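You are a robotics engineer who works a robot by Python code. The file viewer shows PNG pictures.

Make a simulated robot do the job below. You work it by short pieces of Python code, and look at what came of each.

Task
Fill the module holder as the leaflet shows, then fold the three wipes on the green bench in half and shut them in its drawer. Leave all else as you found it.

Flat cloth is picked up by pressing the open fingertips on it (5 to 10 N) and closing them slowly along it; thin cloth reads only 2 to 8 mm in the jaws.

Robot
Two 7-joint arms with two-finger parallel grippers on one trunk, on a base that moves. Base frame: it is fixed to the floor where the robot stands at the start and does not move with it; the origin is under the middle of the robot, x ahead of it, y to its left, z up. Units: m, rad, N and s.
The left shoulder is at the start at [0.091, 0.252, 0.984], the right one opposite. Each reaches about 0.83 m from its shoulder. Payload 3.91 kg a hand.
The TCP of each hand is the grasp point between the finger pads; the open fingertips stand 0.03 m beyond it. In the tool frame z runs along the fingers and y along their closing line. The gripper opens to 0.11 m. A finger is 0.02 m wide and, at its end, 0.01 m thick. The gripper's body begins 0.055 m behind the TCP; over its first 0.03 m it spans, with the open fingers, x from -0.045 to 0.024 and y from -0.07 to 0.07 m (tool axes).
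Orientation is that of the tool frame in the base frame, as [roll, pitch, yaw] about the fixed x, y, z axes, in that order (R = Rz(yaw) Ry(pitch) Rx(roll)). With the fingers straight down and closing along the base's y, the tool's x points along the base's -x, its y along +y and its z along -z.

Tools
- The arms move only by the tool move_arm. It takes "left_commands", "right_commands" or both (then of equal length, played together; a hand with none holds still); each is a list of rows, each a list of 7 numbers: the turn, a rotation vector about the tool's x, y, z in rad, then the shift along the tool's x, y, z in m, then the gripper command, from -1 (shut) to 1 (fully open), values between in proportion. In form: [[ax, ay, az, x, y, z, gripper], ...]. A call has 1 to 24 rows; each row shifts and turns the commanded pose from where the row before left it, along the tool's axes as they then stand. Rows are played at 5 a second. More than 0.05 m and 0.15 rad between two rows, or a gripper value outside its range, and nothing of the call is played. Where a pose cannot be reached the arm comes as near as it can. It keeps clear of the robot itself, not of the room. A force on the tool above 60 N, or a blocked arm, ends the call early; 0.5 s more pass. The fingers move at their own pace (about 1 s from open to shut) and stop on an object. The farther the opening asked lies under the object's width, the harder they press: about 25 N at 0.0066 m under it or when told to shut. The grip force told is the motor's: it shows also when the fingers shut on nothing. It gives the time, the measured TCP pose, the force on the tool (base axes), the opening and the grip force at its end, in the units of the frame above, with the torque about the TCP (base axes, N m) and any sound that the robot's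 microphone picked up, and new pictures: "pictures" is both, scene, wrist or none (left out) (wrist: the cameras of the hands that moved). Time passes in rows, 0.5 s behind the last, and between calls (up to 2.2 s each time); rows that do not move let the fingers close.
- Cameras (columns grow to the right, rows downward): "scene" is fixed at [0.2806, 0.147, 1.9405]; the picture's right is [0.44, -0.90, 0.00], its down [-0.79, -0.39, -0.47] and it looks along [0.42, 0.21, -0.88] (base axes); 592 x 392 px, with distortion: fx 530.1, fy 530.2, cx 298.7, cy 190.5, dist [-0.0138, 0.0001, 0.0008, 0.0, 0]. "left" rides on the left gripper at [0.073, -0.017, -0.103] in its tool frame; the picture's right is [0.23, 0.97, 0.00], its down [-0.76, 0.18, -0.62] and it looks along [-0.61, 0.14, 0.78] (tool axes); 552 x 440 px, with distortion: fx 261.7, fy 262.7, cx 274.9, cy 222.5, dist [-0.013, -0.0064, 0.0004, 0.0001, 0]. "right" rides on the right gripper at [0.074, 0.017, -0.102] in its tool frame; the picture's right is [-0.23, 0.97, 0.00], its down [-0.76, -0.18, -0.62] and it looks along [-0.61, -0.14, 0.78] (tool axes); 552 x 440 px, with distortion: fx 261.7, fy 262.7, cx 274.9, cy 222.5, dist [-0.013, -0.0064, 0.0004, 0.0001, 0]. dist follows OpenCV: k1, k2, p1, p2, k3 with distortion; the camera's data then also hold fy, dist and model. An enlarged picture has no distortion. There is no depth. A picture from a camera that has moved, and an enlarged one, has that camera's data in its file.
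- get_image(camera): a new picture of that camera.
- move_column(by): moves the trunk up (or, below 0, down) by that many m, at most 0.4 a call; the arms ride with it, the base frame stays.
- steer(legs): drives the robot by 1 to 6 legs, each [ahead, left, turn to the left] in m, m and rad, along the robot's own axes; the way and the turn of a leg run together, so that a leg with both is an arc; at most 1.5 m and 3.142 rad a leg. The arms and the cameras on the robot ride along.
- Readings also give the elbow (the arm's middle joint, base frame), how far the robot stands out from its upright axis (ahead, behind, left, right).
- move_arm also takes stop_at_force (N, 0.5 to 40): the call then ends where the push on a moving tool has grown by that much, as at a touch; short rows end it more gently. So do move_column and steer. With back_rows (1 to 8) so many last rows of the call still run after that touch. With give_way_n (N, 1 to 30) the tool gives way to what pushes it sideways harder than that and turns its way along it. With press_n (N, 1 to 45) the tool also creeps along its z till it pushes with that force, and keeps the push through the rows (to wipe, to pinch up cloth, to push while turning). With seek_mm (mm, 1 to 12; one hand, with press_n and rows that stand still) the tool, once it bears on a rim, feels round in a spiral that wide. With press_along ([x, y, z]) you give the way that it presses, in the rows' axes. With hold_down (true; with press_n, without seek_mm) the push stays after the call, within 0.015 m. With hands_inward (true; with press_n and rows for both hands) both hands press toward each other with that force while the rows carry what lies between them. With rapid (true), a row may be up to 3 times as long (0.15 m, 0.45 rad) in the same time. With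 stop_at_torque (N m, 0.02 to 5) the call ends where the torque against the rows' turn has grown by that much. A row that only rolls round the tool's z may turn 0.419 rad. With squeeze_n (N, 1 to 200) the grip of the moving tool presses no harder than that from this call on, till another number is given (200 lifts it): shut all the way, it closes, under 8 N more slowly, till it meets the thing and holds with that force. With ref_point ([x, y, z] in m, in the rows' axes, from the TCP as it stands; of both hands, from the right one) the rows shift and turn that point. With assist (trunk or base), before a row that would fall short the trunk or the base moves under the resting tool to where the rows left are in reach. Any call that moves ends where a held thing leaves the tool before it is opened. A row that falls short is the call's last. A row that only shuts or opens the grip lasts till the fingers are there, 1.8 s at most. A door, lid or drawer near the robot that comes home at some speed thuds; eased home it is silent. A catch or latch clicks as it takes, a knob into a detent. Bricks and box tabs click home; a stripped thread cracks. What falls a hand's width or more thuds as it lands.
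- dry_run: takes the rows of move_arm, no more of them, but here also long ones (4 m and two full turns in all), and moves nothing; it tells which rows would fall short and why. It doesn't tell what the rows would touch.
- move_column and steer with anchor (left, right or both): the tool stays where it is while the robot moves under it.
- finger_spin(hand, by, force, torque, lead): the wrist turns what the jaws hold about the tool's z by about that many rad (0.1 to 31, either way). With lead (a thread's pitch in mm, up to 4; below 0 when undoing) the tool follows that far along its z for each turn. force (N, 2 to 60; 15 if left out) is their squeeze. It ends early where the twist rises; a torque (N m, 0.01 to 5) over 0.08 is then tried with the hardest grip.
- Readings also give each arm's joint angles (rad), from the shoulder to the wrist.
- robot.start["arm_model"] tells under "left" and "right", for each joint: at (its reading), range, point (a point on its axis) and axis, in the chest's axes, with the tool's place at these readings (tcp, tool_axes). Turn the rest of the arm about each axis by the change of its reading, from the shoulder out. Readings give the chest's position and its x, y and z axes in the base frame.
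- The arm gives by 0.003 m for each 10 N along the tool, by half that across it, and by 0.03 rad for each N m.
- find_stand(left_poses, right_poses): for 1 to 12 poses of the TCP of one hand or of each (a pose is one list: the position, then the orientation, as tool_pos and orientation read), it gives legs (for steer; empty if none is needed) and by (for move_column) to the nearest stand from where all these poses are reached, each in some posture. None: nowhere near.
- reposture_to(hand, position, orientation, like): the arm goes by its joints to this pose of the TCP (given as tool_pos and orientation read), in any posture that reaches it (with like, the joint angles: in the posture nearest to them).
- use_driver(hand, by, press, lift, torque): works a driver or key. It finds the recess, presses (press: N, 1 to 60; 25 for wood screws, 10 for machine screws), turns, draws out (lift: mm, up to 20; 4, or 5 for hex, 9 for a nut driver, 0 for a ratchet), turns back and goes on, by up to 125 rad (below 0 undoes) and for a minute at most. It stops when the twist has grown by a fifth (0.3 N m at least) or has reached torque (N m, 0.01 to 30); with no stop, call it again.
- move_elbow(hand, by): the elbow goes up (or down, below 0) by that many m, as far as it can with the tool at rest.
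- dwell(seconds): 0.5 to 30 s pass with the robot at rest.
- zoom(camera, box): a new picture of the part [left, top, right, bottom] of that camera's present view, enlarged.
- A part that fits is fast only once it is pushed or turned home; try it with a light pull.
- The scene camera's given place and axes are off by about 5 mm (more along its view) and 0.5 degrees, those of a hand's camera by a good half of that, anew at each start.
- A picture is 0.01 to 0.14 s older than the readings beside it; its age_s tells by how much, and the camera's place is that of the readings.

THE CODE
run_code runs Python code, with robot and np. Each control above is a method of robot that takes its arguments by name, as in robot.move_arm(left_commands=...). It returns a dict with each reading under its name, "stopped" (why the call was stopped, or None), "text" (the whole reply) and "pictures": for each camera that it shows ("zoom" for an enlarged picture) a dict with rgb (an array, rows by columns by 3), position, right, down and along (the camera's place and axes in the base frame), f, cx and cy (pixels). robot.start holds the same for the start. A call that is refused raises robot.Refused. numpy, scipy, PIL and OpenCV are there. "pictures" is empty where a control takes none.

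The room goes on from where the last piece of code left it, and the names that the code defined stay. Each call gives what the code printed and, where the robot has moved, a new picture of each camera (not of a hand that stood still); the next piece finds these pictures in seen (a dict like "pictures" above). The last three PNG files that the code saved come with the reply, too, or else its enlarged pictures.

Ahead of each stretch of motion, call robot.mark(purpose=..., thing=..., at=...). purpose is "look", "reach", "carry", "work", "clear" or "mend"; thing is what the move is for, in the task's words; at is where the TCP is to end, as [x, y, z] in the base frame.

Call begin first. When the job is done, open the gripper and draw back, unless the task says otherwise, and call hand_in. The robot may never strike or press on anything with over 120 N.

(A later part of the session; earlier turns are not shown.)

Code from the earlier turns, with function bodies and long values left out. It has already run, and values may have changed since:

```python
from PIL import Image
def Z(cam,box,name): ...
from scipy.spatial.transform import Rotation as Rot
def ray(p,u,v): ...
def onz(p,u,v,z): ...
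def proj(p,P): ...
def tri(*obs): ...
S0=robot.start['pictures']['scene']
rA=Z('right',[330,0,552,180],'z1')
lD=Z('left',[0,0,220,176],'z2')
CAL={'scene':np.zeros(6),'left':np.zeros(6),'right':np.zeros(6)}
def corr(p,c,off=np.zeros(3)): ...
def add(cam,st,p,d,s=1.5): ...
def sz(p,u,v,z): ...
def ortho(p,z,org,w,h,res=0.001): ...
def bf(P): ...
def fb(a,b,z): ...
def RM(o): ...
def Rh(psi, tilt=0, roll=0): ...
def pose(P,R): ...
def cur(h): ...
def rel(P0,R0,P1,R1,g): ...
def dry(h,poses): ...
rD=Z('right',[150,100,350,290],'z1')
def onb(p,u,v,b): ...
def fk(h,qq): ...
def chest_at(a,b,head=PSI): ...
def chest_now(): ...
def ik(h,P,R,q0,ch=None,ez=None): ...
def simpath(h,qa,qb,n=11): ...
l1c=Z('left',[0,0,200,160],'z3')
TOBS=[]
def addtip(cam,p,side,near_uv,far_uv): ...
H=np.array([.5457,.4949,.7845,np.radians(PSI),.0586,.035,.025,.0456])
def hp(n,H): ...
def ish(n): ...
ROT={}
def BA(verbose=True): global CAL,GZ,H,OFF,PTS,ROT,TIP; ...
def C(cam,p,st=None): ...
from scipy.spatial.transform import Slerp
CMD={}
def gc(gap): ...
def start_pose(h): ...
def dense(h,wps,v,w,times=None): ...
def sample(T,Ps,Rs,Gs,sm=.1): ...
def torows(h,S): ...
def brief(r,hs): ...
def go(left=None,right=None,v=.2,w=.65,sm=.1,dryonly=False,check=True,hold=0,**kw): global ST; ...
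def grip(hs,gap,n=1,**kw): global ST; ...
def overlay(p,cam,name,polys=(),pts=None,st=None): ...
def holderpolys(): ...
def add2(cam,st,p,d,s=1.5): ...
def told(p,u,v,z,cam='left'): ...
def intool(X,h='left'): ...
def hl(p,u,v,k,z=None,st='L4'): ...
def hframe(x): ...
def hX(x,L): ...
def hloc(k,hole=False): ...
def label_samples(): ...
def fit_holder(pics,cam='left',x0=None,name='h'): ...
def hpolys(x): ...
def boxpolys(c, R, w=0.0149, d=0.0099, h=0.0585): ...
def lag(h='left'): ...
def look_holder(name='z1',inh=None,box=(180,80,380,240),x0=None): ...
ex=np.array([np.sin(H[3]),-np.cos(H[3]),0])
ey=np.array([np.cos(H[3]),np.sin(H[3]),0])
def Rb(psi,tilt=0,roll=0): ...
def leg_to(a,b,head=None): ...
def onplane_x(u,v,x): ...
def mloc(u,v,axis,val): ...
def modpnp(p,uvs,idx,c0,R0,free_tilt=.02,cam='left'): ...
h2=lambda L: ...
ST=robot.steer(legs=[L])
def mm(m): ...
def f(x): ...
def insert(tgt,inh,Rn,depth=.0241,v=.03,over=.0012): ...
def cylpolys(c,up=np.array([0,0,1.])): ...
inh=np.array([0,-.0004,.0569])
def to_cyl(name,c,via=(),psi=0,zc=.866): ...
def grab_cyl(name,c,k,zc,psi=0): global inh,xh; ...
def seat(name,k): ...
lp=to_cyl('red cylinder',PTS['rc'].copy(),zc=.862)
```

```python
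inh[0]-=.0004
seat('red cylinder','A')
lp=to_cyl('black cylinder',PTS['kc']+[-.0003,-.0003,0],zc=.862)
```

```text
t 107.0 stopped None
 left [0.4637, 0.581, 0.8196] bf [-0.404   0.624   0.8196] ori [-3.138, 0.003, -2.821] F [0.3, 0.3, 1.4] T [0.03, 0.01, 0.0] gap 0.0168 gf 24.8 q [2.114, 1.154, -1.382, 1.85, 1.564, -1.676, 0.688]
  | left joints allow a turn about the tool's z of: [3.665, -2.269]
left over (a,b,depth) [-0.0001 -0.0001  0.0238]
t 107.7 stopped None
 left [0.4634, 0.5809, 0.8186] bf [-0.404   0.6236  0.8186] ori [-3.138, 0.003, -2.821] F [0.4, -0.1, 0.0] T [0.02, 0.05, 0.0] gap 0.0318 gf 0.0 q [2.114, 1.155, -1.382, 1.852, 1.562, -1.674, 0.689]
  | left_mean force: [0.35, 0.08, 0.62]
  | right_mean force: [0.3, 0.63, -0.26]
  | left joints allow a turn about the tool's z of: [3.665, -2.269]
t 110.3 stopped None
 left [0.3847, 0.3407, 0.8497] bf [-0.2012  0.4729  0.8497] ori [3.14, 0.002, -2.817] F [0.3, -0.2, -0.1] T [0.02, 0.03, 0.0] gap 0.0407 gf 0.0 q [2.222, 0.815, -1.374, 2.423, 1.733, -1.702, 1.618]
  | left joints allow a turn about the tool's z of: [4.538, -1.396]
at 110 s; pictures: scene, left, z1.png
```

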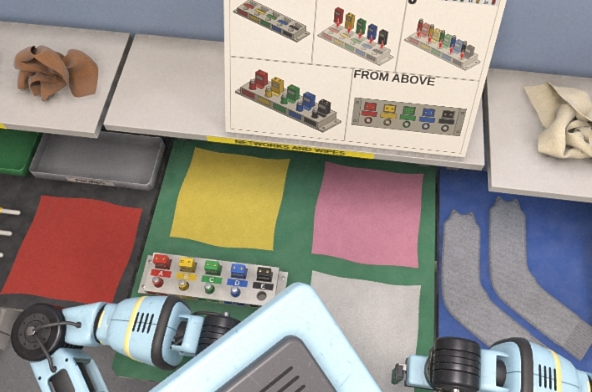

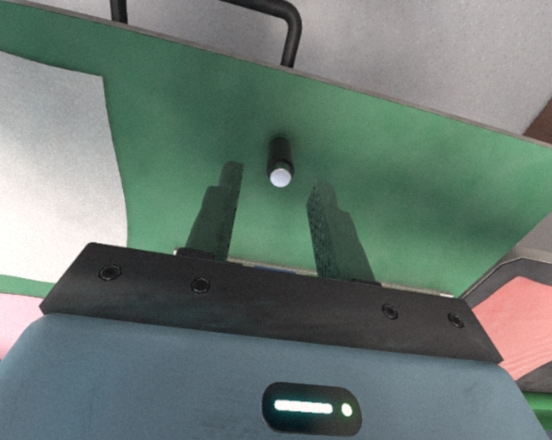

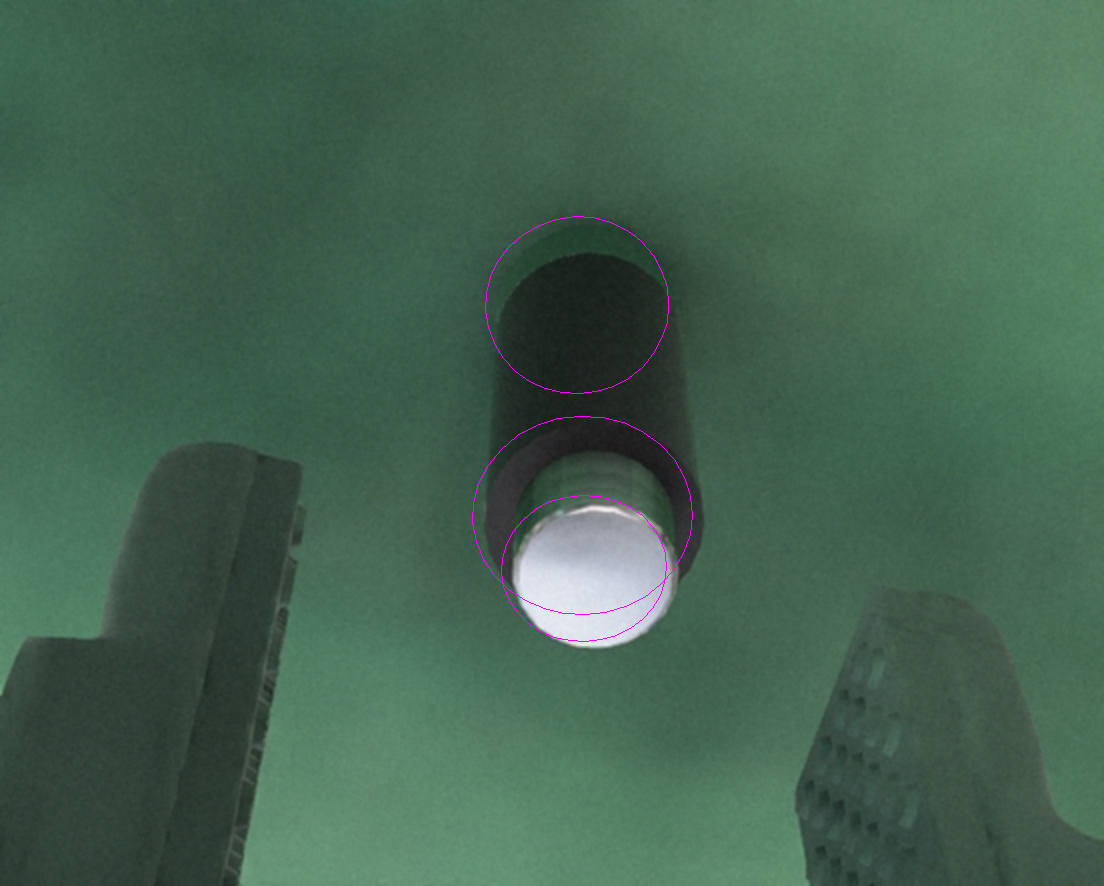

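```python
lH=Z('left',[90,0,330,120],'z2')
grab_cyl('black cylinder',told(lp,595,576,.809),'E',.862)
```

```text
t 111.6 stopped None
 left [0.384, 0.342, 0.814] bf [-0.2026  0.4726  0.814 ] ori [-3.14, 0.002, -2.819] F [0.1, -0.1, -0.4] T [0.02, 0.0, 0.0] gap 0.0407 gf 0.0 q [2.155, 0.833, -1.449, 2.44, 1.613, -1.649, 1.606]
  | left joints allow a turn about the tool's z of: [4.538, -1.396]
t 112.4 stopped None
 left [0.3839, 0.3421, 0.8139] bf [-0.2028  0.4725  0.8139] ori [-3.14, 0.002, -2.819] F [0.3, -0.1, -0.4] T [0.03, 0.03, 0.0] gap 0.0168 gf 25.1 q [2.155, 0.833, -1.449, 2.44, 1.613, -1.649, 1.606]
  | left_mean force: [0.19, 0.06, -0.08]
  | right_mean force: [0.65, 0.47, -0.18]
  | left joints allow a turn about the tool's z of: [4.538, -1.396]
[-0.0003 -0.0003  0.0569]
t 114.5 stopped None
 left [0.5388, 0.3597, 0.8517] bf [-0.1703  0.625   0.8517] ori [3.142, 0.0, -2.817] F [0.3, -0.1, -0.6] T [0.02, 0.02, 0.0] gap 0.0168 gf 25.1 q [2.225, 0.602, -1.424, 1.841, 1.627, -1.717, 1.244]
  | left joints allow a turn about the tool's z of: [4.189, -1.745]
holder fit [ 0.544   0.4862  0.7873  0.003  -0.0008 -0.0031] n 99 inl 96 med mm 0.04
[-0.0027 -0.0009 -0.0079]
at 115 s; pictures: scene, left, z2.png, z1.png
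```

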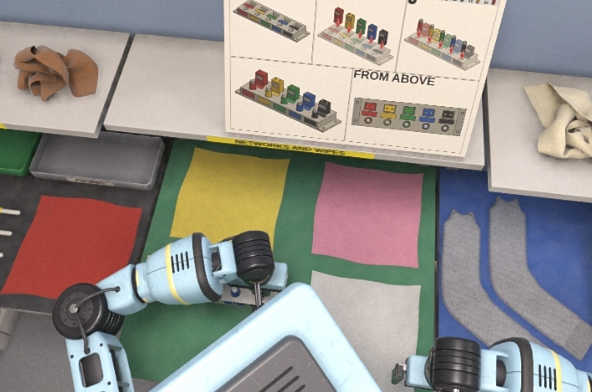

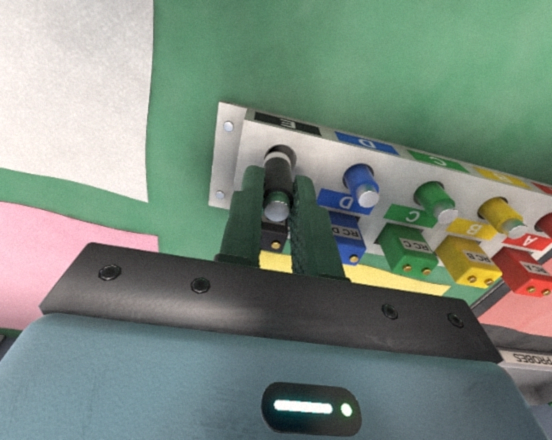

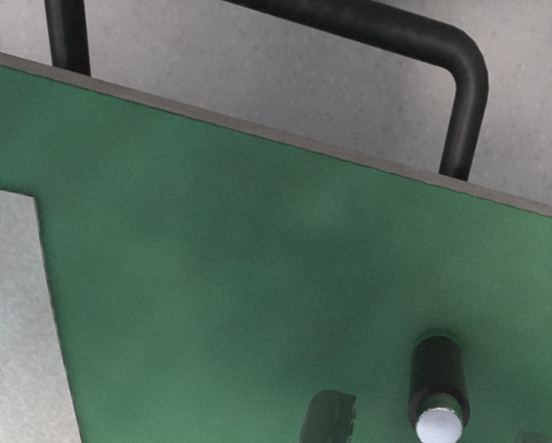

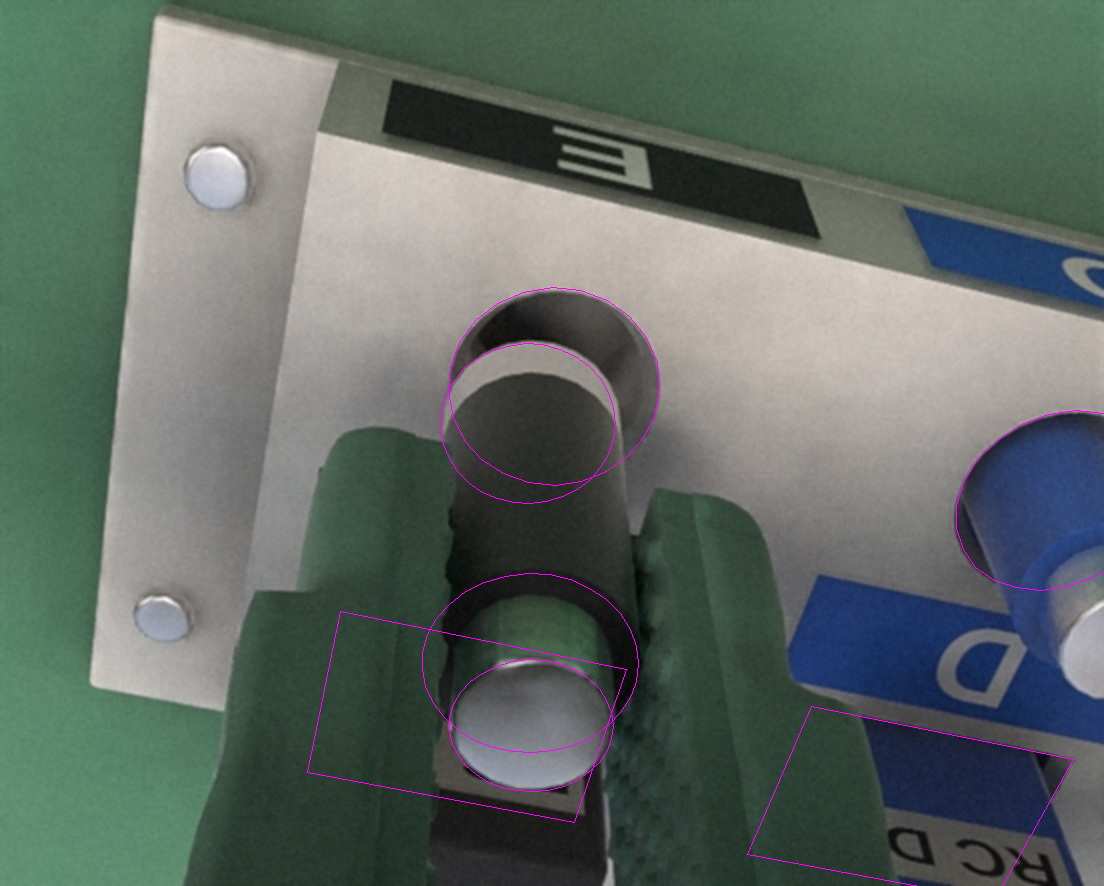

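```python
inh+=[.0002,.0002,0]
seat('black cylinder','E')
# handle corners (tube centre line)
X,e=tri((C('right',rA,'R0'),155,190),(C('left',lD,'L0'),118,35),(C('left',l1c,'L1'),322,358));print('handle right corner',bf(X),e)
X,e=tri((C('left',lH),466,52),(C('left',l1c,'L1'),430,84),(C('left',lD,'L0'),462,2));print('handle left corner',bf(X),e)
print([bf(onz(C('left',lH),u,v,.685)) for u,v in[(350,0),(350,37),(350,18),(440,173),(468,181)]])
s0=C('scene',S0)
W={'white':[(296,384),(311,270),(421,285),(415,392)],'pink':[(311,253),(325,162),(424,174),(419,268)],'yellow':[(170,236),(194,148),(290,159),(273,250)]}
for k,v in W.items(): print(k,[bf(onz(s0,*uv,.758))[:2] for uv in v])
im=ortho(s0,.758,fb(-.5,.4,0),.75,.65);Image.fromarray(im).save('o.png')
```

```text
t 116.5 stopped None
 left [0.5372, 0.3617, 0.8194] bf [-0.1727  0.6242  0.8194] ori [3.142, 0.002, -2.817] F [0.3, 0.2, 2.1] T [0.0, -0.01, 0.0] gap 0.0168 gf 25.0 q [2.166, 0.616, -1.449, 1.859, 1.566, -1.674, 1.239]
  | left joints allow a turn about the tool's z of: [4.189, -1.745]
left over (a,b,depth) [-0.0001  0.0001  0.0244]
t 117.2 stopped None
 left [0.5372, 0.3618, 0.8181] bf [-0.1728  0.6242  0.8181] ori [3.142, 0.0, -2.819] F [0.4, 0.0, 0.7] T [0.03, 0.04, 0.0] gap 0.0318 gf 0.1 q [2.164, 0.616, -1.45, 1.861, 1.564, -1.672, 1.241]
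  | left_mean force: [0.4, 0.18, 1.29]
  | right_mean force: [0.58, 0.62, -0.27]
  | left joints allow a turn about the tool's z of: [4.189, -1.745]
handle right corner [-0.0638  0.3943  0.6893] [0.0032, 0.0023, 0.0014]
handle left corner [-0.1946  0.3937  0.6899] [0.0014, 0.0016, 0.0024]
[array([-0.153 ,  0.3882,  0.685 ]), array([-0.1544,  0.3977,  0.685 ]), array([-0.1537,  0.3927,  0.685 ]), array([-0.195 ,  0.4302,  0.685 ]), array([-0.2065,  0.4303,  0.685 ])]
white [array([-0.0744,  0.4554]), array([-0.0718,  0.707 ]), array([0.181 , 0.7027]), array([0.1736, 0.4704])]
pink [array([-0.0765,  0.7483]), array([-0.0692,  0.9974]), array([0.1825, 0.9936]), array([0.1755, 0.7428])]
yellow [array([-0.4149,  0.7492]), array([-0.4107,  0.9972]), array([-0.1591,  0.9952]), array([-0.166 ,  0.7447])]
at 117 s; pictures: scene, left, o.png
```

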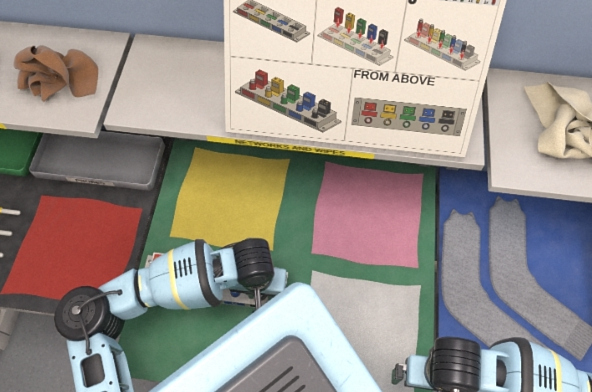

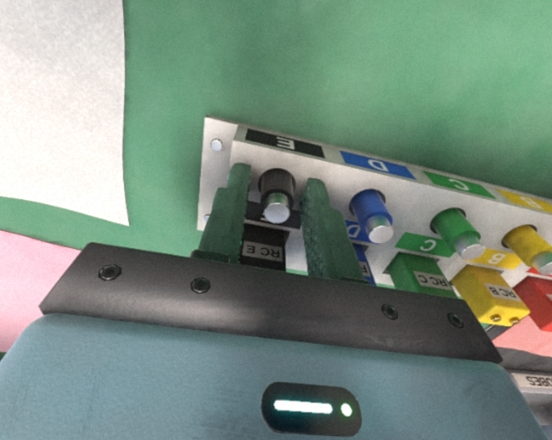

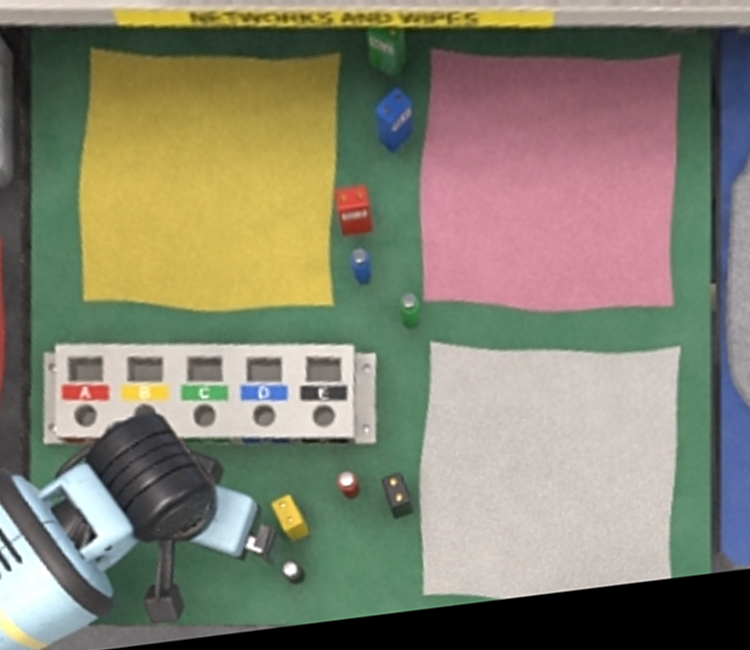

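```python
def Rw(h,tilt=0,lean=0): return Rot.from_rotvec(ex*np.radians(lean)).as_matrix()@Rb(-90 if h=='left' else 90,tilt)
qR=np.array(ST['right_joint angles']);qLl=np.array(ST['left_joint angles'])
def chk(a0,b0,L):
    ch=chest_at(a0,b0);print('stand',a0,b0)
    for n,h,P,R,ez in L:
        q0=np.array([2.2,.6,-1.4,1.8,1.6,-1.7,-.3]) if h=='left' else np.array([2.2,.6,-1.3,1.9,-1.4,1.7,0.])
        qq,e,el=ik(h,P,R,q0,ch,ez=ez);print(' ',n,h,qq,round(e,4),bf(el))
chk(.05,-.07,[('h0','right',fb(-.115,.387,.70),Rw('right',20,20),.93),('h1','right',fb(-.115,.187,.70),Rw('right',20,20),.93),
 ('wl','left',fb(-.037,.58,.787),Rw('left'),.98),('wr','right',fb(.143,.58,.787),Rw('right'),.98),
 ('dl','left',fb(-.08,.30,.70),Rw('left',0,15),.93),('dr','right',fb(.10,.30,.70),Rw('right',0,15),.93)])
chk(.05,.18,[('pl','left',fb(-.037,.87,.787),Rw('left'),.98),('pr','right',fb(.143,.87,.787),Rw('right'),.98)])
```

```text
stand 0.05 -0.07
  h0 right [ 1.5308 -0.0789 -1.2649  1.6533 -2.5657  1.5238  2.972 ] 0.0001 [0.244  0.2849 0.7838]
  h1 right [ 1.1241 -0.1855 -1.3322  2.036  -2.8323  1.8938  2.972 ] 0.012 [0.2097 0.1787 0.7024]
  wl left [ 2.1984  0.2022 -1.572   1.0408  1.563  -1.5621 -0.7413] 0.0 [-0.2433  0.3505  0.9799]
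  wr right [ 2.1986  0.2535 -1.5722  1.0882 -1.5786  1.562   2.4147] 0.0 [0.3525 0.3535 0.9799]
  dl left [ 2.0442  0.6438 -1.8122  2.4269  0.97   -1.518   0.262 ] 0.0 [-0.3818  0.2958  0.9299]
  dr right [ 1.3249  0.3771 -1.1515  2.3005 -2.519   1.9771  2.972 ] 0.0112 [0.3963 0.236  0.7442]
stand 0.05 0.18
  pl left [ 2.1982  0.0464 -1.5694  0.6765  1.5629 -1.5622 -0.9498] 0.0 [-0.1913  0.6027  0.9799]
  pr right [ 2.1985  0.111  -1.5704  0.7523 -1.578   1.562   2.2214] 0.0 [0.3051 0.6075 0.9799]
at 117 s; pictures: none, as the robot has not moved
```

```python
def Rw(h,tilt=0,lean=0): return Rot.from_rotvec(ex*np.radians(lean)).as_matrix()@Rb(-90,tilt if h=='left' else -tilt)
chk(.05,-.07,[('h0','right',fb(-.115,.387,.70),Rw('right',20,20),.93),('h1','right',fb(-.115,.187,.70),Rw('right',20,20),.93),('h1b','right',fb(-.10,.187,.70),Rw('right',30,15),.88),
 ('wr','right',fb(.143,.58,.787),Rw('right'),.98),('dr','right',fb(.10,.30,.70),Rw('right',0,15),.93)])
chk(.05,.18,[('pr','right',fb(.143,.87,.787),Rw('right'),.98)])
# the same poses tried relative to the present stand (-.03,.12), which is offset by (-.08,+.19)
o=fb(-.08,.19,0)
print(dry('right',[(fb(.1,.33,.85)+o,Rb(-45)),(fb(-.115,.37,.78)+o,Rw('right',20,20)),(fb(-.115,.387,.70)+o,Rw('right',20,20))]+[(fb(-.115,b,.70)+o,Rw('right',20,20)) for b in(.3,.25,.2,.187,.17,.15)]))
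```

```text
stand 0.05 -0.07
  h0 right [ 2.0655 -0.0525 -1.7814  1.6543 -2.1668  1.1146  0.2538] 0.0 [0.2514 0.3494 0.9299]
  h1 right [ 2.0661 -0.2935 -1.8914  2.0515 -2.3201  1.4183  0.8497] 0.0 [0.1748 0.328  0.9299]
  h1b right [ 1.9137 -0.0974 -1.8518  2.1721 -2.5025  1.3319  0.7617] 0.0 [0.2373 0.3345 0.8799]
  wr right [ 2.1986  0.2538 -1.5722  1.0887 -1.5786  1.5619 -0.7266] 0.0 [0.3526 0.3535 0.9799]
  dr right [ 2.0634  0.3707 -1.807   2.2904 -2.1077  1.5502  0.4102] 0.0 [0.3916 0.3405 0.9299]
stand 0.05 0.18
  pr right [ 2.1985  0.1113 -1.5705  0.7531 -1.5779  1.5619 -0.9199] 0.0 [0.3052 0.6075 0.9799]
right hand would fall short: row 2, 3, 4, 9 (row 2: the arm would meet the other arm; short by 0.043 m and 0.157 rad; the last pose is in reach with the trunk moved by 0.05 m; with assist the robot looks for a place from which the rows are in reach)
at 117 s; pictures: scene
```

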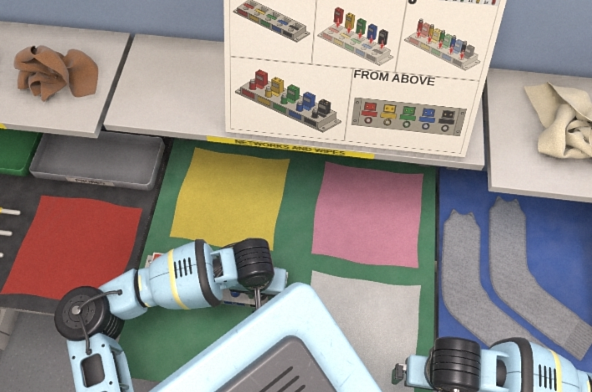

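```python
P,R=CMD['left'];Pb=bf(P)
robot.mark(purpose='clear',thing='black cylinder',at=[float(x) for x in fb(-.045,.575,.862)])
go(left=[(fb(Pb[0],Pb[1],.866),R,.032,.12),(fb(-.045,.575,.866),Rw('left'),.055)],v=.18,w=.72)
lW=robot.get_image(camera='left')['pictures']['left']
L=leg_to(.05,-.07);print(L)
robot.mark(purpose='reach',thing='drawer',at=[float(x) for x in fb(-.115,.387,.70)])
ST=robot.steer(legs=[L],anchor='left');CMD.clear();brief(ST,['left','right']);print(ST['robot x, y, heading'])
z1=Z('scene',[135,240,295,320],'z1')
```

```text
t 120.4 stopped None
 left [0.532, 0.2244, 0.8663] bf [-0.0442  0.5757  0.8663] ori [-3.14, -0.002, 1.89] F [0.5, 0.0, 0.0] T [0.01, 0.07, -0.01] gap 0.0547 gf 0.1 q [2.229, 0.271, -1.393, 1.801, 1.637, -1.749, -0.038]
  | left joints allow a turn about the tool's z of: [2.967, -2.967]
[-0.19053950316828122, -0.08322297846468056, 0.0015741084821342954]
t 125.3 stopped None
 left [0.5316, 0.2245, 0.8658] bf [-0.0444  0.5753  0.8658] ori [-3.141, 0.003, 1.891] F [0.2, 0.1, -0.4] T [-0.01, 0.01, 0.0] gap 0.0547 gf 0.1 q [2.251, 0.227, -1.408, 1.054, 1.525, -1.738, -0.747]
 right [0.3519, -0.1466, 0.905] bf [0.2506 0.2873 0.905 ] ori [3.142, 0.0, -2.821] F [0.3, 0.6, -0.4] T [-0.08, 0.05, 0.0] gap 0.11 gf 0.1 q [2.293, 0.901, -1.239, 2.379, -1.241, 1.801, -1.613]
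[-0.0534, -0.0723, 0.324]
at 125 s; pictures: scene, right, left, z1.png
```

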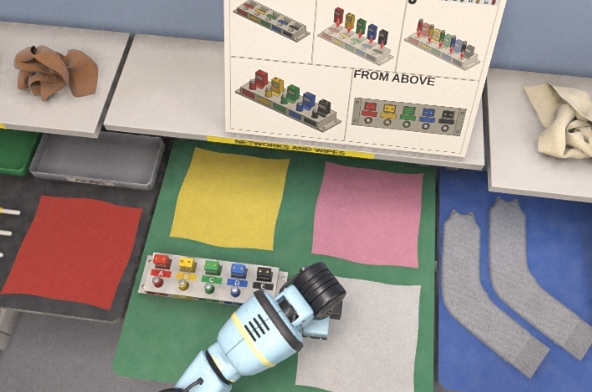

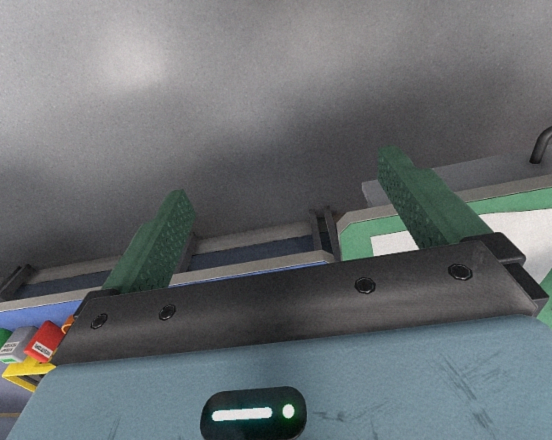

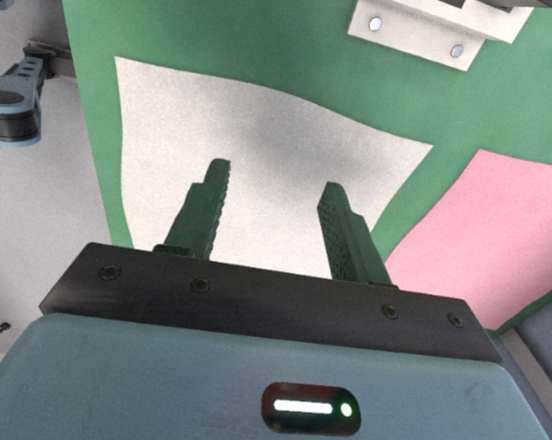

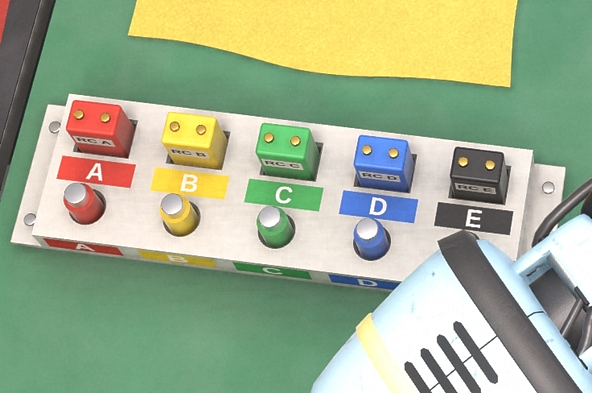

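```python
Rd=Rw('right',15,25);bar=fb(-.122,.3935,.689);Pd=bar-.014*Rd[:,2];Ppre=Pd-.05*Rd[:,2];print(bf(Pd),bf(Ppre))
print(dry('right',[(fb(.05,.32,.83),Rb(-50)),(Ppre,Rd),(Pd,Rd)]+[(Pd-d*ey,Rd) for d in(.05,.1,.15,.18,.2,.22,.24)]))
```

```text
[-0.1184  0.3878  0.7013] [-0.1054  0.3674  0.745 ]
right hand would fall short: row 9, 10 (row 9: the arm would meet the robot's body; short by 0.009 m and 0.0 rad; the last pose is in reach with the trunk moved by 0.1 m; with assist the robot looks for a place from which the rows are in reach)
at 125 s; pictures: scene
```

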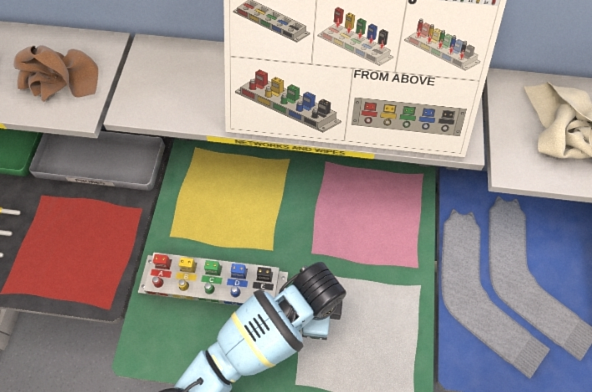

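```python
Rmid=Slerp([0,1],Rot.from_matrix([cur('right')[1],Rd]))(.72).as_matrix()
go(right=[(fb(-.04,.335,.80),Rmid,.032),(Ppre,Rd,.032,.12)],v=.2,w=.7)
rz=Z('right',[150,40,420,256],'z1')
overlay(rz,'right','z1',[[fb(-.064,.44,.689),fb(-.064,.3935,.689),fb(-.197,.3935,.689),fb(-.197,.44,.689)],[fb(.2,.428,.757),fb(-.1,.428,.757),fb(-.2,.428,.757)]],{'bar':bar})
```

```text
t 128.5 stopped None
 right [0.3148, 0.217, 0.7456] bf [-0.106   0.3674  0.7456] ori [2.691, -0.239, 2.011] F [0.3, 0.1, 0.4] T [-0.02, 0.05, 0.0] gap 0.0335 gf 0.0 q [1.977, -0.073, -1.595, 1.751, -2.281, 1.449, 0.211]
  | right joints allow a turn about the tool's z of: [3.316, -2.618]
at 129 s; pictures: scene, right, z1.png
```

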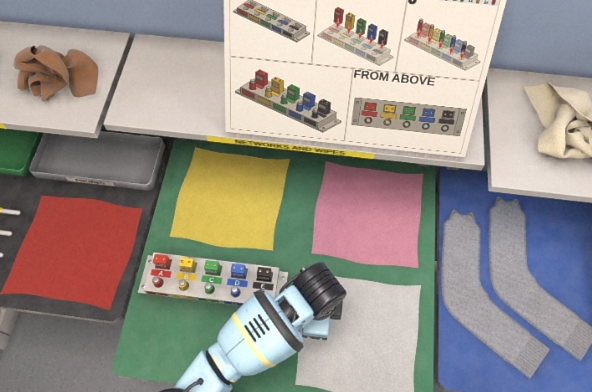

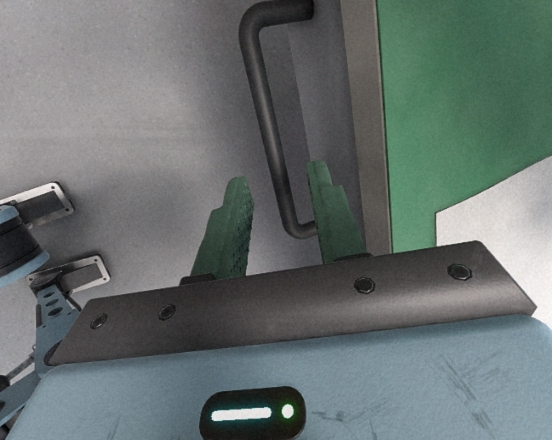

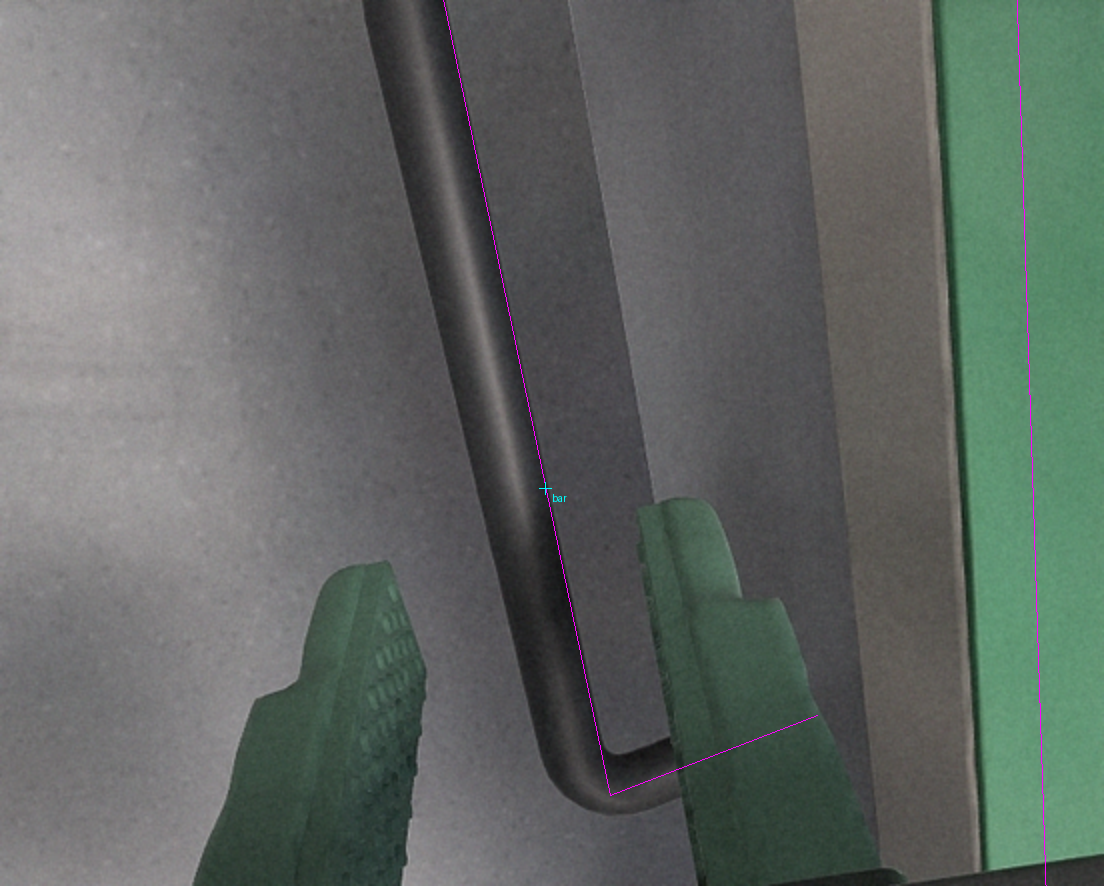

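```python
strip=lambda p:{k:v for k,v in p.items() if k!='rgb'}
P,R=cur('right');P00=np.array(robot.start['right_tool_pos']);R00=RM(robot.start['right_orientation'])
for side,nf,uv in[(-1,1,(388,561)),(-1,-1,(427,669)),(1,1,(637,508))]: TOBS.append(('right',strip(rz),P,R,side,nf,.0335,*h2([uv])[0]))
TOBS.append(('right',strip(rA),P00,R00,1,1,.11,113,367));TOBS.append(('right',strip(rD),P00,R00,-1,1,.11,121,208));TOBS.append(('right',strip(rD),P00,R00,-1,-1,.11,151,268))
calL=CAL['left'].copy();Hs=H.copy();BA(False);print(CAL,OFF['R0'],ROT['R0']);CAL['left']=calL;H=Hs
q=C('right',rz)
for z in(.685,.689,.693): print(z,[bf(told(rz,u,v,z,'right')) for u,v in[(403,0),(470,330),(520,550),(570,760)]])
print('edge',[bf(told(rz,u,v,.757,'right')) for u,v in[(939,0),(985,870)]])
X,e=tri((C('right',seen['right']),248,18),(C('left',lH),466,52),(C('left',l1c,'L1'),430,84));print(bf(X),e)
print('bar width',np.linalg.norm(told(rz,429,330,.689,'right')-told(rz,508,316,.689,'right')))
```

```text
{'scene': array([ 0.0015,  0.0052,  0.012 , -0.0144,  0.0023,  0.0099]), 'left': array([-0.0011, -0.0033, -0.003 , -0.006 , -0.0005, -0.0018]), 'right': array([-0.001 , -0.001 ,  0.0004, -0.001 , -0.0092,  0.0013])} [ 0.0004 -0.0026 -0.001 ] [-0.0008 -0.0057  0.001 ]
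0.685 [array([-0.1949,  0.3923,  0.685 ]), array([-0.1492,  0.3912,  0.685 ]), array([-0.1124,  0.3914,  0.685 ]), array([-0.0711,  0.392 ,  0.685 ])]
0.689 [array([-0.1939,  0.3909,  0.689 ]), array([-0.1493,  0.3899,  0.689 ]), array([-0.1133,  0.39  ,  0.689 ]), array([-0.0729,  0.3906,  0.689 ])]
0.693 [array([-0.1929,  0.3895,  0.693 ]), array([-0.1493,  0.3885,  0.693 ]), array([-0.1142,  0.3886,  0.693 ]), array([-0.0748,  0.3892,  0.693 ])]
edge [array([-0.1697,  0.4235,  0.757 ]), array([-0.0667,  0.4229,  0.757 ])]
[-0.1967  0.3925  0.6974] [0.0048, 0.0024, 0.0031]
bar width 0.013382501020410187
at 129 s; pictures: none, as the robot has not moved
```

```python
bar=fb(-.124,.390,.690);Pd=bar-.014*Rd[:,2]
go(right=[(Pd,Rd,.033)],v=.07)
grip('right',0.0)
rz=Z('right',[190,110,390,270],'z1')
```

```text
t 129.9 stopped None
 right [0.3255, 0.2364, 0.7027] bf [-0.121   0.3837  0.7027] ori [2.691, -0.237, 2.007] F [0.4, 0.5, 0.4] T [-0.07, 0.06, -0.01] gap 0.0335 gf 0.1 q [1.916, -0.113, -1.653, 1.613, -2.34, 1.354, 0.176]
  | right joints allow a turn about the tool's z of: [3.316, -2.094]
t 130.7 stopped None
 right [0.3265, 0.2366, 0.7038] bf [-0.1209  0.3847  0.7038] ori [2.688, -0.235, 2.014] F [2.9, 1.1, 3.3] T [-0.19, -0.01, 0.26] gap 0.0118 gf 25.1 q [1.92, -0.112, -1.651, 1.613, -2.337, 1.354, 0.166]
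  | left_mean force: [0.36, 0.07, -0.29]
  | right_mean force: [1.62, 0.79, 1.95]
  | right joints allow a turn about the tool's z of: [3.316, -2.094]
at 131 s; pictures: scene, right, z1.png
```

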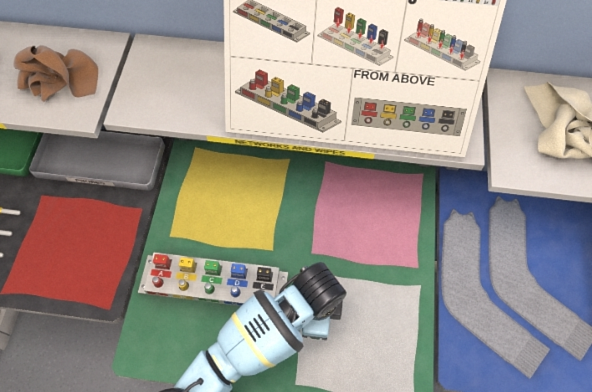

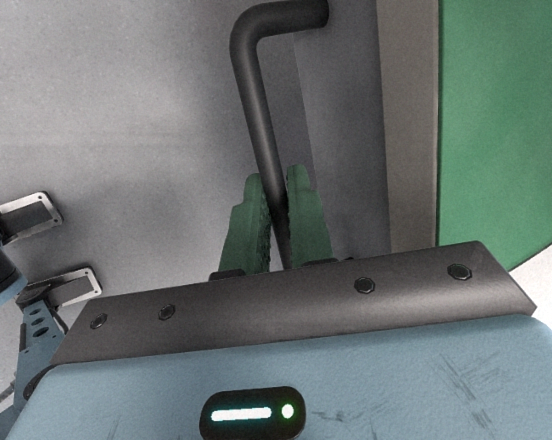

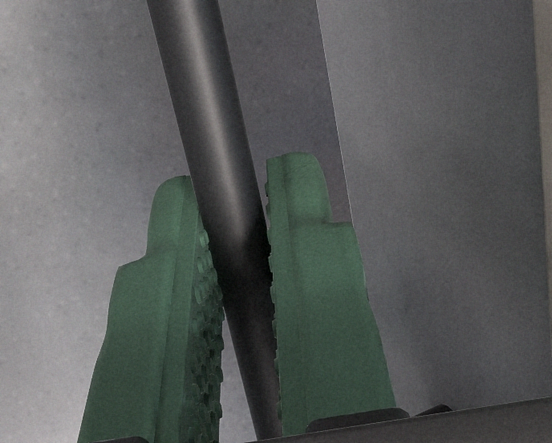

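```python
P,R=CMD['right']
robot.mark(purpose='work',thing='drawer',at=[float(x) for x in P-.2*ey])
go(right=[(P-.015*ey,R)],v=.03,sm=.04,stop_at_force=25)
if not ST['stopped'] and np.linalg.norm(ST['right_contact_force'])<25:
    go(right=[(P-.2*ey,R)],v=.1,give_way_n=8)
```

```text
t 131.8 stopped None
 right [0.3129, 0.2321, 0.7039] bf [-0.1209  0.3703  0.7039] ori [2.686, -0.235, 2.016] F [3.1, 0.4, 3.2] T [-0.18, -0.06, 0.25] gap 0.0118 gf 25.0 q [1.915, -0.115, -1.658, 1.653, -2.351, 1.379, 0.202]
  | right joints allow a turn about the tool's z of: [3.316, -1.92]
t 134.6 stopped None
 right [0.1382, 0.1714, 0.705] bf [-0.1187  0.1854  0.705 ] ori [2.689, -0.232, 2.014] F [4.1, -2.1, 6.8] T [-0.26, -0.19, 0.12] gap 0.0118 gf 24.9 q [1.794, -0.311, -1.78, 1.986, -2.464, 1.744, 0.618]
  | right joints allow a turn about the tool's z of: [2.793, 0.0]
at 135 s; pictures: scene, right
```

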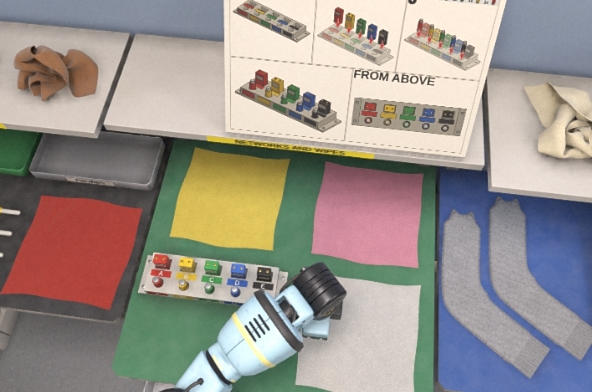

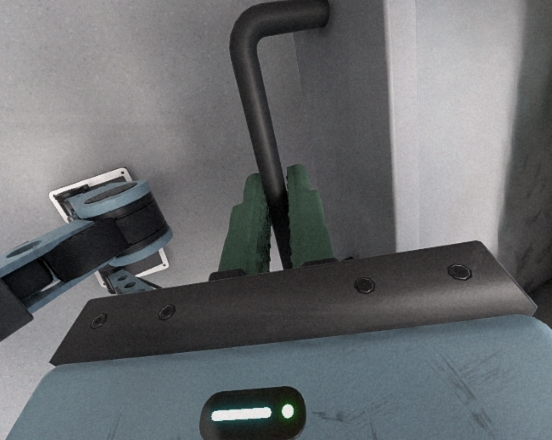

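```python
def campose(h,pos,ori):
    p0=robot.start['pictures'][h];P0=np.array(robot.start[h+'_tool_pos']);R0_=RM(robot.start[h+'_orientation']);D=RM(ori)@R0_.T
    q=strip(p0);q['position']=np.array(pos)+D@(p0['position']-P0)
    for k in('right','down','along'):q[k]=D@p0[k]
    return C(h,q)
cpre=campose('right',[0.3148,0.217,0.7456],[2.691,-0.239,2.011]);cnow=C('right',seen['right'])
for n,a,b in[('far ring',(50,255),(173,235)),('near ring',(19,211),(151,192)),('base corner',(62,181),(129,167))]:
    X,e=tri((cpre,*a),(cnow,*b));print(n,bf(X)-[.05,-.07,0],e)
rk=Z('right',[0,130,240,340],'z1')
rk2=Z('right',[340,0,552,290],'z2')
for uv in[(0,265),(30,325),(50,243)]:
    o,d=ray(cnow,*uv);print(uv,[bf(o+d*(a-o@ex)/(d@ex))-[.05,-.07,0] for a in(0,.05,.1)])
```

```text
far ring [-0.0803  0.1736  0.4065] [0.0045, 0.0045]
near ring [-0.153   0.1676  0.4024] [0.0055, 0.0055]
base corner [-0.1633  0.0856 -0.014 ] [0.0004, 0.0004]
(0, 265) [array([-0.05  , -0.2085,  0.1467]), array([ 0.    , -0.3383, -0.057 ]), array([ 0.05  , -0.468 , -0.2607])]
(30, 325) [array([-0.05  , -0.0101,  0.4763]), array([ 0.    , -0.0797,  0.3725]), array([ 0.05  , -0.1493,  0.2687])]
(50, 243) [array([-0.05  , -0.1289,  0.0919]), array([ 0.    , -0.2346, -0.1284]), array([ 0.05  , -0.3402, -0.3488])]
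at 135 s; pictures: z1.png, z2.png
```

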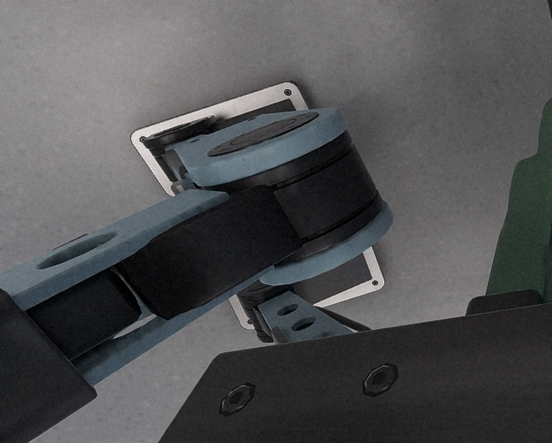

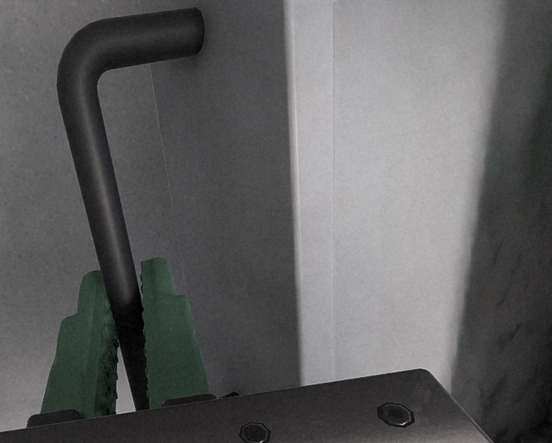

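```python
lW2=robot.get_image(camera='left')['pictures']['left'];Image.fromarray(lW2['rgb']).resize((1104,880),Image.BICUBIC).save('z1.png')
q=C('right',rk2);print('front top',[bf(onz(q,u,v,.728)) for u,v in[(288,0),(333,0),(303,380),(337,370)]],'leg base',onb(q,205,30,.236))
```

```text
front top [array([-0.1946,  0.2345,  0.728 ]), array([-0.1935,  0.2484,  0.728 ]), array([-0.0899,  0.2343,  0.728 ]), array([-0.0878,  0.2495,  0.728 ])] leg base [-0.2017  0.236   0.6912]
at 135 s; pictures: z1.png
```

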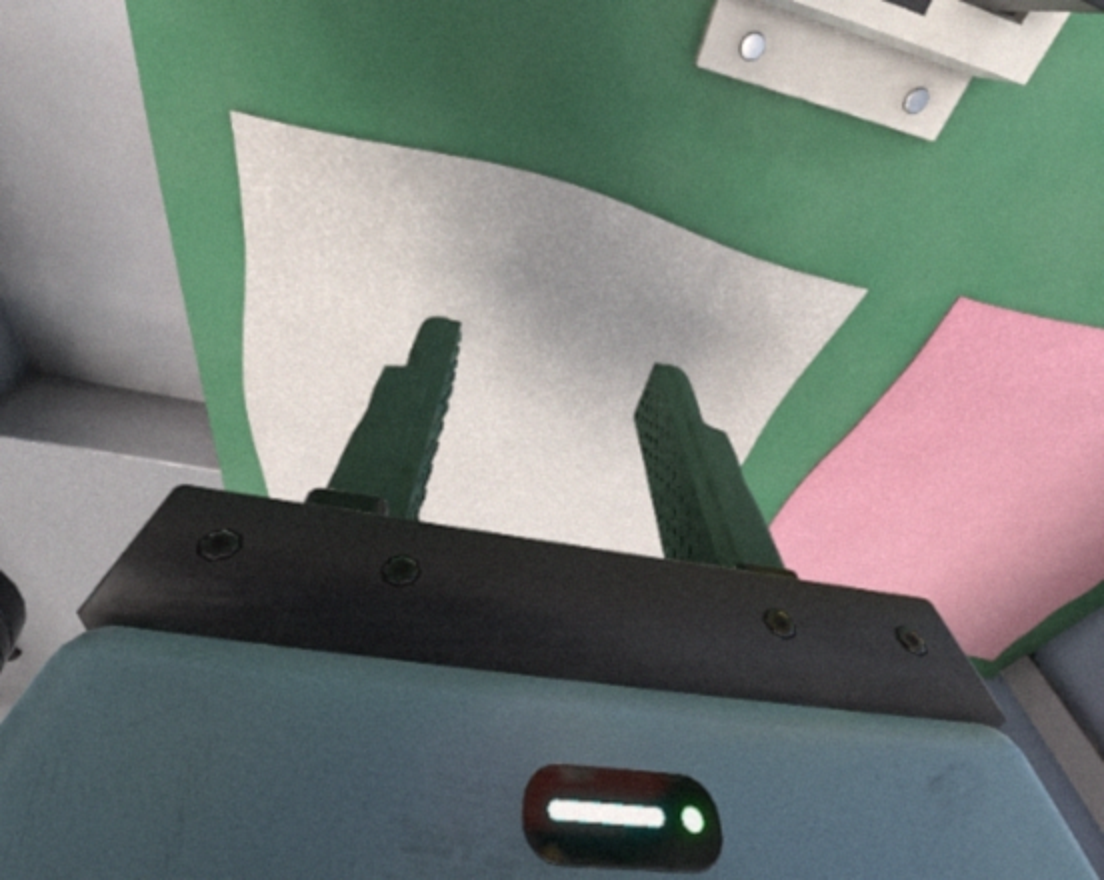

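```python
print('wall top',[bf(told(lW2,u,v,z)) for z in(.71,.725) for u,v in[(5,436),(215,467)]])
print('wall foot',[bf(told(lW2,u,v,z)) for z in(.65,.66) for u,v in[(30,371),(203,400)]])
wl=[bf(told(lW2,u,v,.7585)) for u,v in[(232,111),(867,289)]];print('white left corners',wl)
robot.mark(purpose='clear',thing='drawer',at=[float(x) for x in cur('right')[0]+[0,0,.06]])
CMD.pop('right',None)
grip('right',.034)
Pb=bf(cur('right')[0])
# the wipe's middle line: b 0.581 at the left edge, 0.577 at the right
PL=fb(-.038,.5805,.805);PR=fb(.142,.5775,.805)
wpsR=[(fb(Pb[0]+.012,Pb[1]+.002,.765),Rw('right',15,10),.034,.12),(fb(.04,.37,.84),Rw('right',5,0),.05),(PR+[0,0,.03],Rw('right'),.055),(PR,Rw('right'),.055,.1)]
S=go(right=wpsR,dryonly=True)
```

```text
wall top [array([0.1545, 0.2615, 0.71  ]), array([0.1509, 0.3918, 0.71  ]), array([0.1384, 0.2786, 0.725 ]), array([0.135 , 0.4013, 0.725 ])]
wall foot [array([0.1481, 0.2365, 0.65  ]), array([0.1464, 0.3558, 0.65  ]), array([0.1396, 0.2465, 0.66  ]), array([0.1379, 0.3621, 0.66  ])]
white left corners [array([-0.0746,  0.4546,  0.7585]), array([-0.0678,  0.7045,  0.7585])]
t 135.6 stopped None
 right [0.1381, 0.1712, 0.705] bf [-0.1186  0.1852  0.705 ] ori [2.689, -0.23, 2.018] F [0.2, 0.5, 0.3] T [-0.06, 0.04, -0.02] gap 0.0337 gf 0.1 q [1.796, -0.311, -1.78, 1.988, -2.463, 1.742, 0.616]
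  | left_mean force: [0.35, 0.16, -0.31]
  | right_mean force: [0.4, 0.57, 0.45]
  | right joints allow a turn about the tool's z of: [2.793, 0.0]
18 rows: every row is in reach
at 136 s; pictures: scene, right
```

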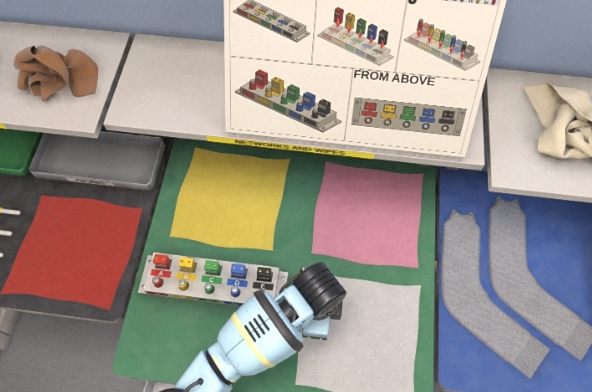

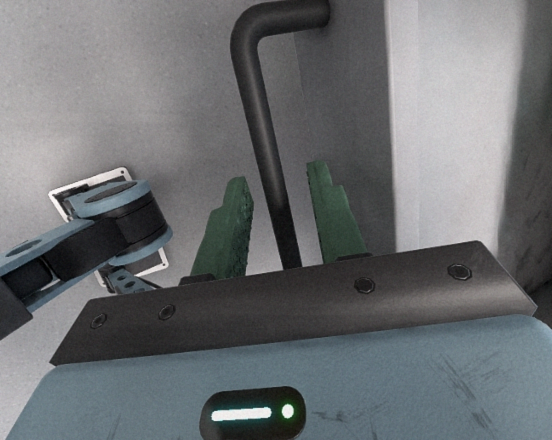

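```python
PL=fb(-.038,.5785,.80);PR=fb(.142,.574,.80)
robot.mark(purpose='reach',thing='white wipe',at=[float(x) for x in (PL+PR)/2-[0,0,.012]])
P0=cur('left')[0];CMD.pop('left',None)
wpsR=[(fb(Pb[0]+.012,Pb[1]+.002,.765),Rw('right',15,10),.034,.12),(fb(.04,.37,.84),Rw('right',5,0),.05),(PR+[0,0,.03],Rw('right'),.055),(PR,Rw('right'),.055,.1)]
wpsL=[(P0,Rw('left'),.055),(P0,Rw('left'),.055),(PL+[0,0,.03],Rw('left'),.055),(PL,Rw('left'),.055,.1)]
go(left=wpsL,right=wpsR,v=.2)
```

```text
t 139.6 stopped None
 left [0.5365, 0.2197, 0.8003] bf [-0.0383  0.5785  0.8003] ori [3.14, 0.005, 1.891] F [0.3, 0.1, -0.3] T [-0.02, 0.04, 0.0] gap 0.0547 gf 0.0 q [2.149, 0.216, -1.429, 1.051, 1.459, -1.648, -0.749]
 right [0.5884, 0.0458, 0.7927] bf [0.1431 0.5726 0.7927] ori [-3.134, -0.009, 1.889] F [0.0, 0.5, -0.4] T [-0.06, 0.02, 0.0] gap 0.0536 gf 0.2 q [2.115, 0.241, -1.396, 1.094, -1.712, 1.66, -0.724]
  | left joints allow a turn about the tool's z of: [2.269, -3.665]
  | right joints allow a turn about the tool's z of: [3.665, -2.269]
at 140 s; pictures: scene, right, left
```

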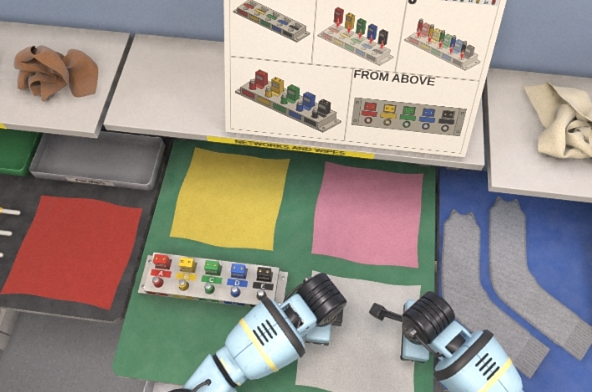

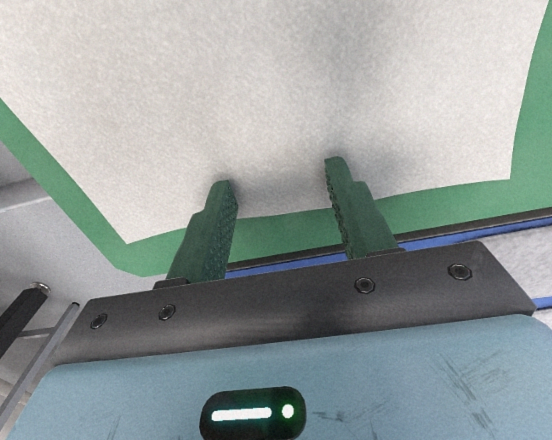

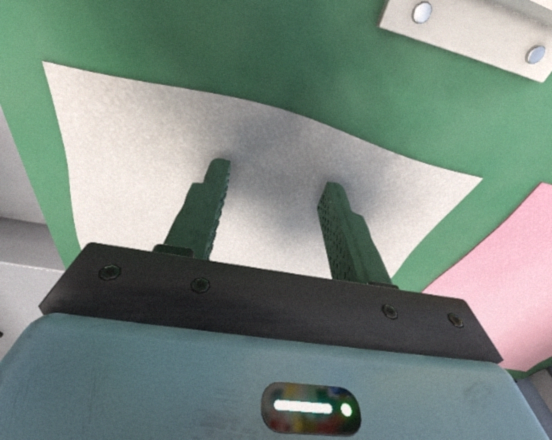

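```python
CMD.clear()
ql,qr=C('left',seen['left']),C('right',seen['right'])
print([bf(onz(ql,u,v,.7585)) for u,v in[(43,61),(482,179),(61,130),(440,222)]])
print([bf(onz(qr,u,v,.7585)) for u,v in[(127,244),(510,179),(75,185),(520,95)]])
```

```text
[array([-0.0736,  0.4546,  0.7585]), array([-0.0659,  0.7053,  0.7585]), array([-0.0391,  0.4546,  0.7585]), array([-0.029 ,  0.7005,  0.7585])]
[array([0.1675, 0.4541, 0.7585]), array([0.1725, 0.704 , 0.7585]), array([0.117 , 0.4506, 0.7585]), array([0.1238, 0.6958, 0.7585])]
at 140 s; pictures: none, as the robot has not moved
```

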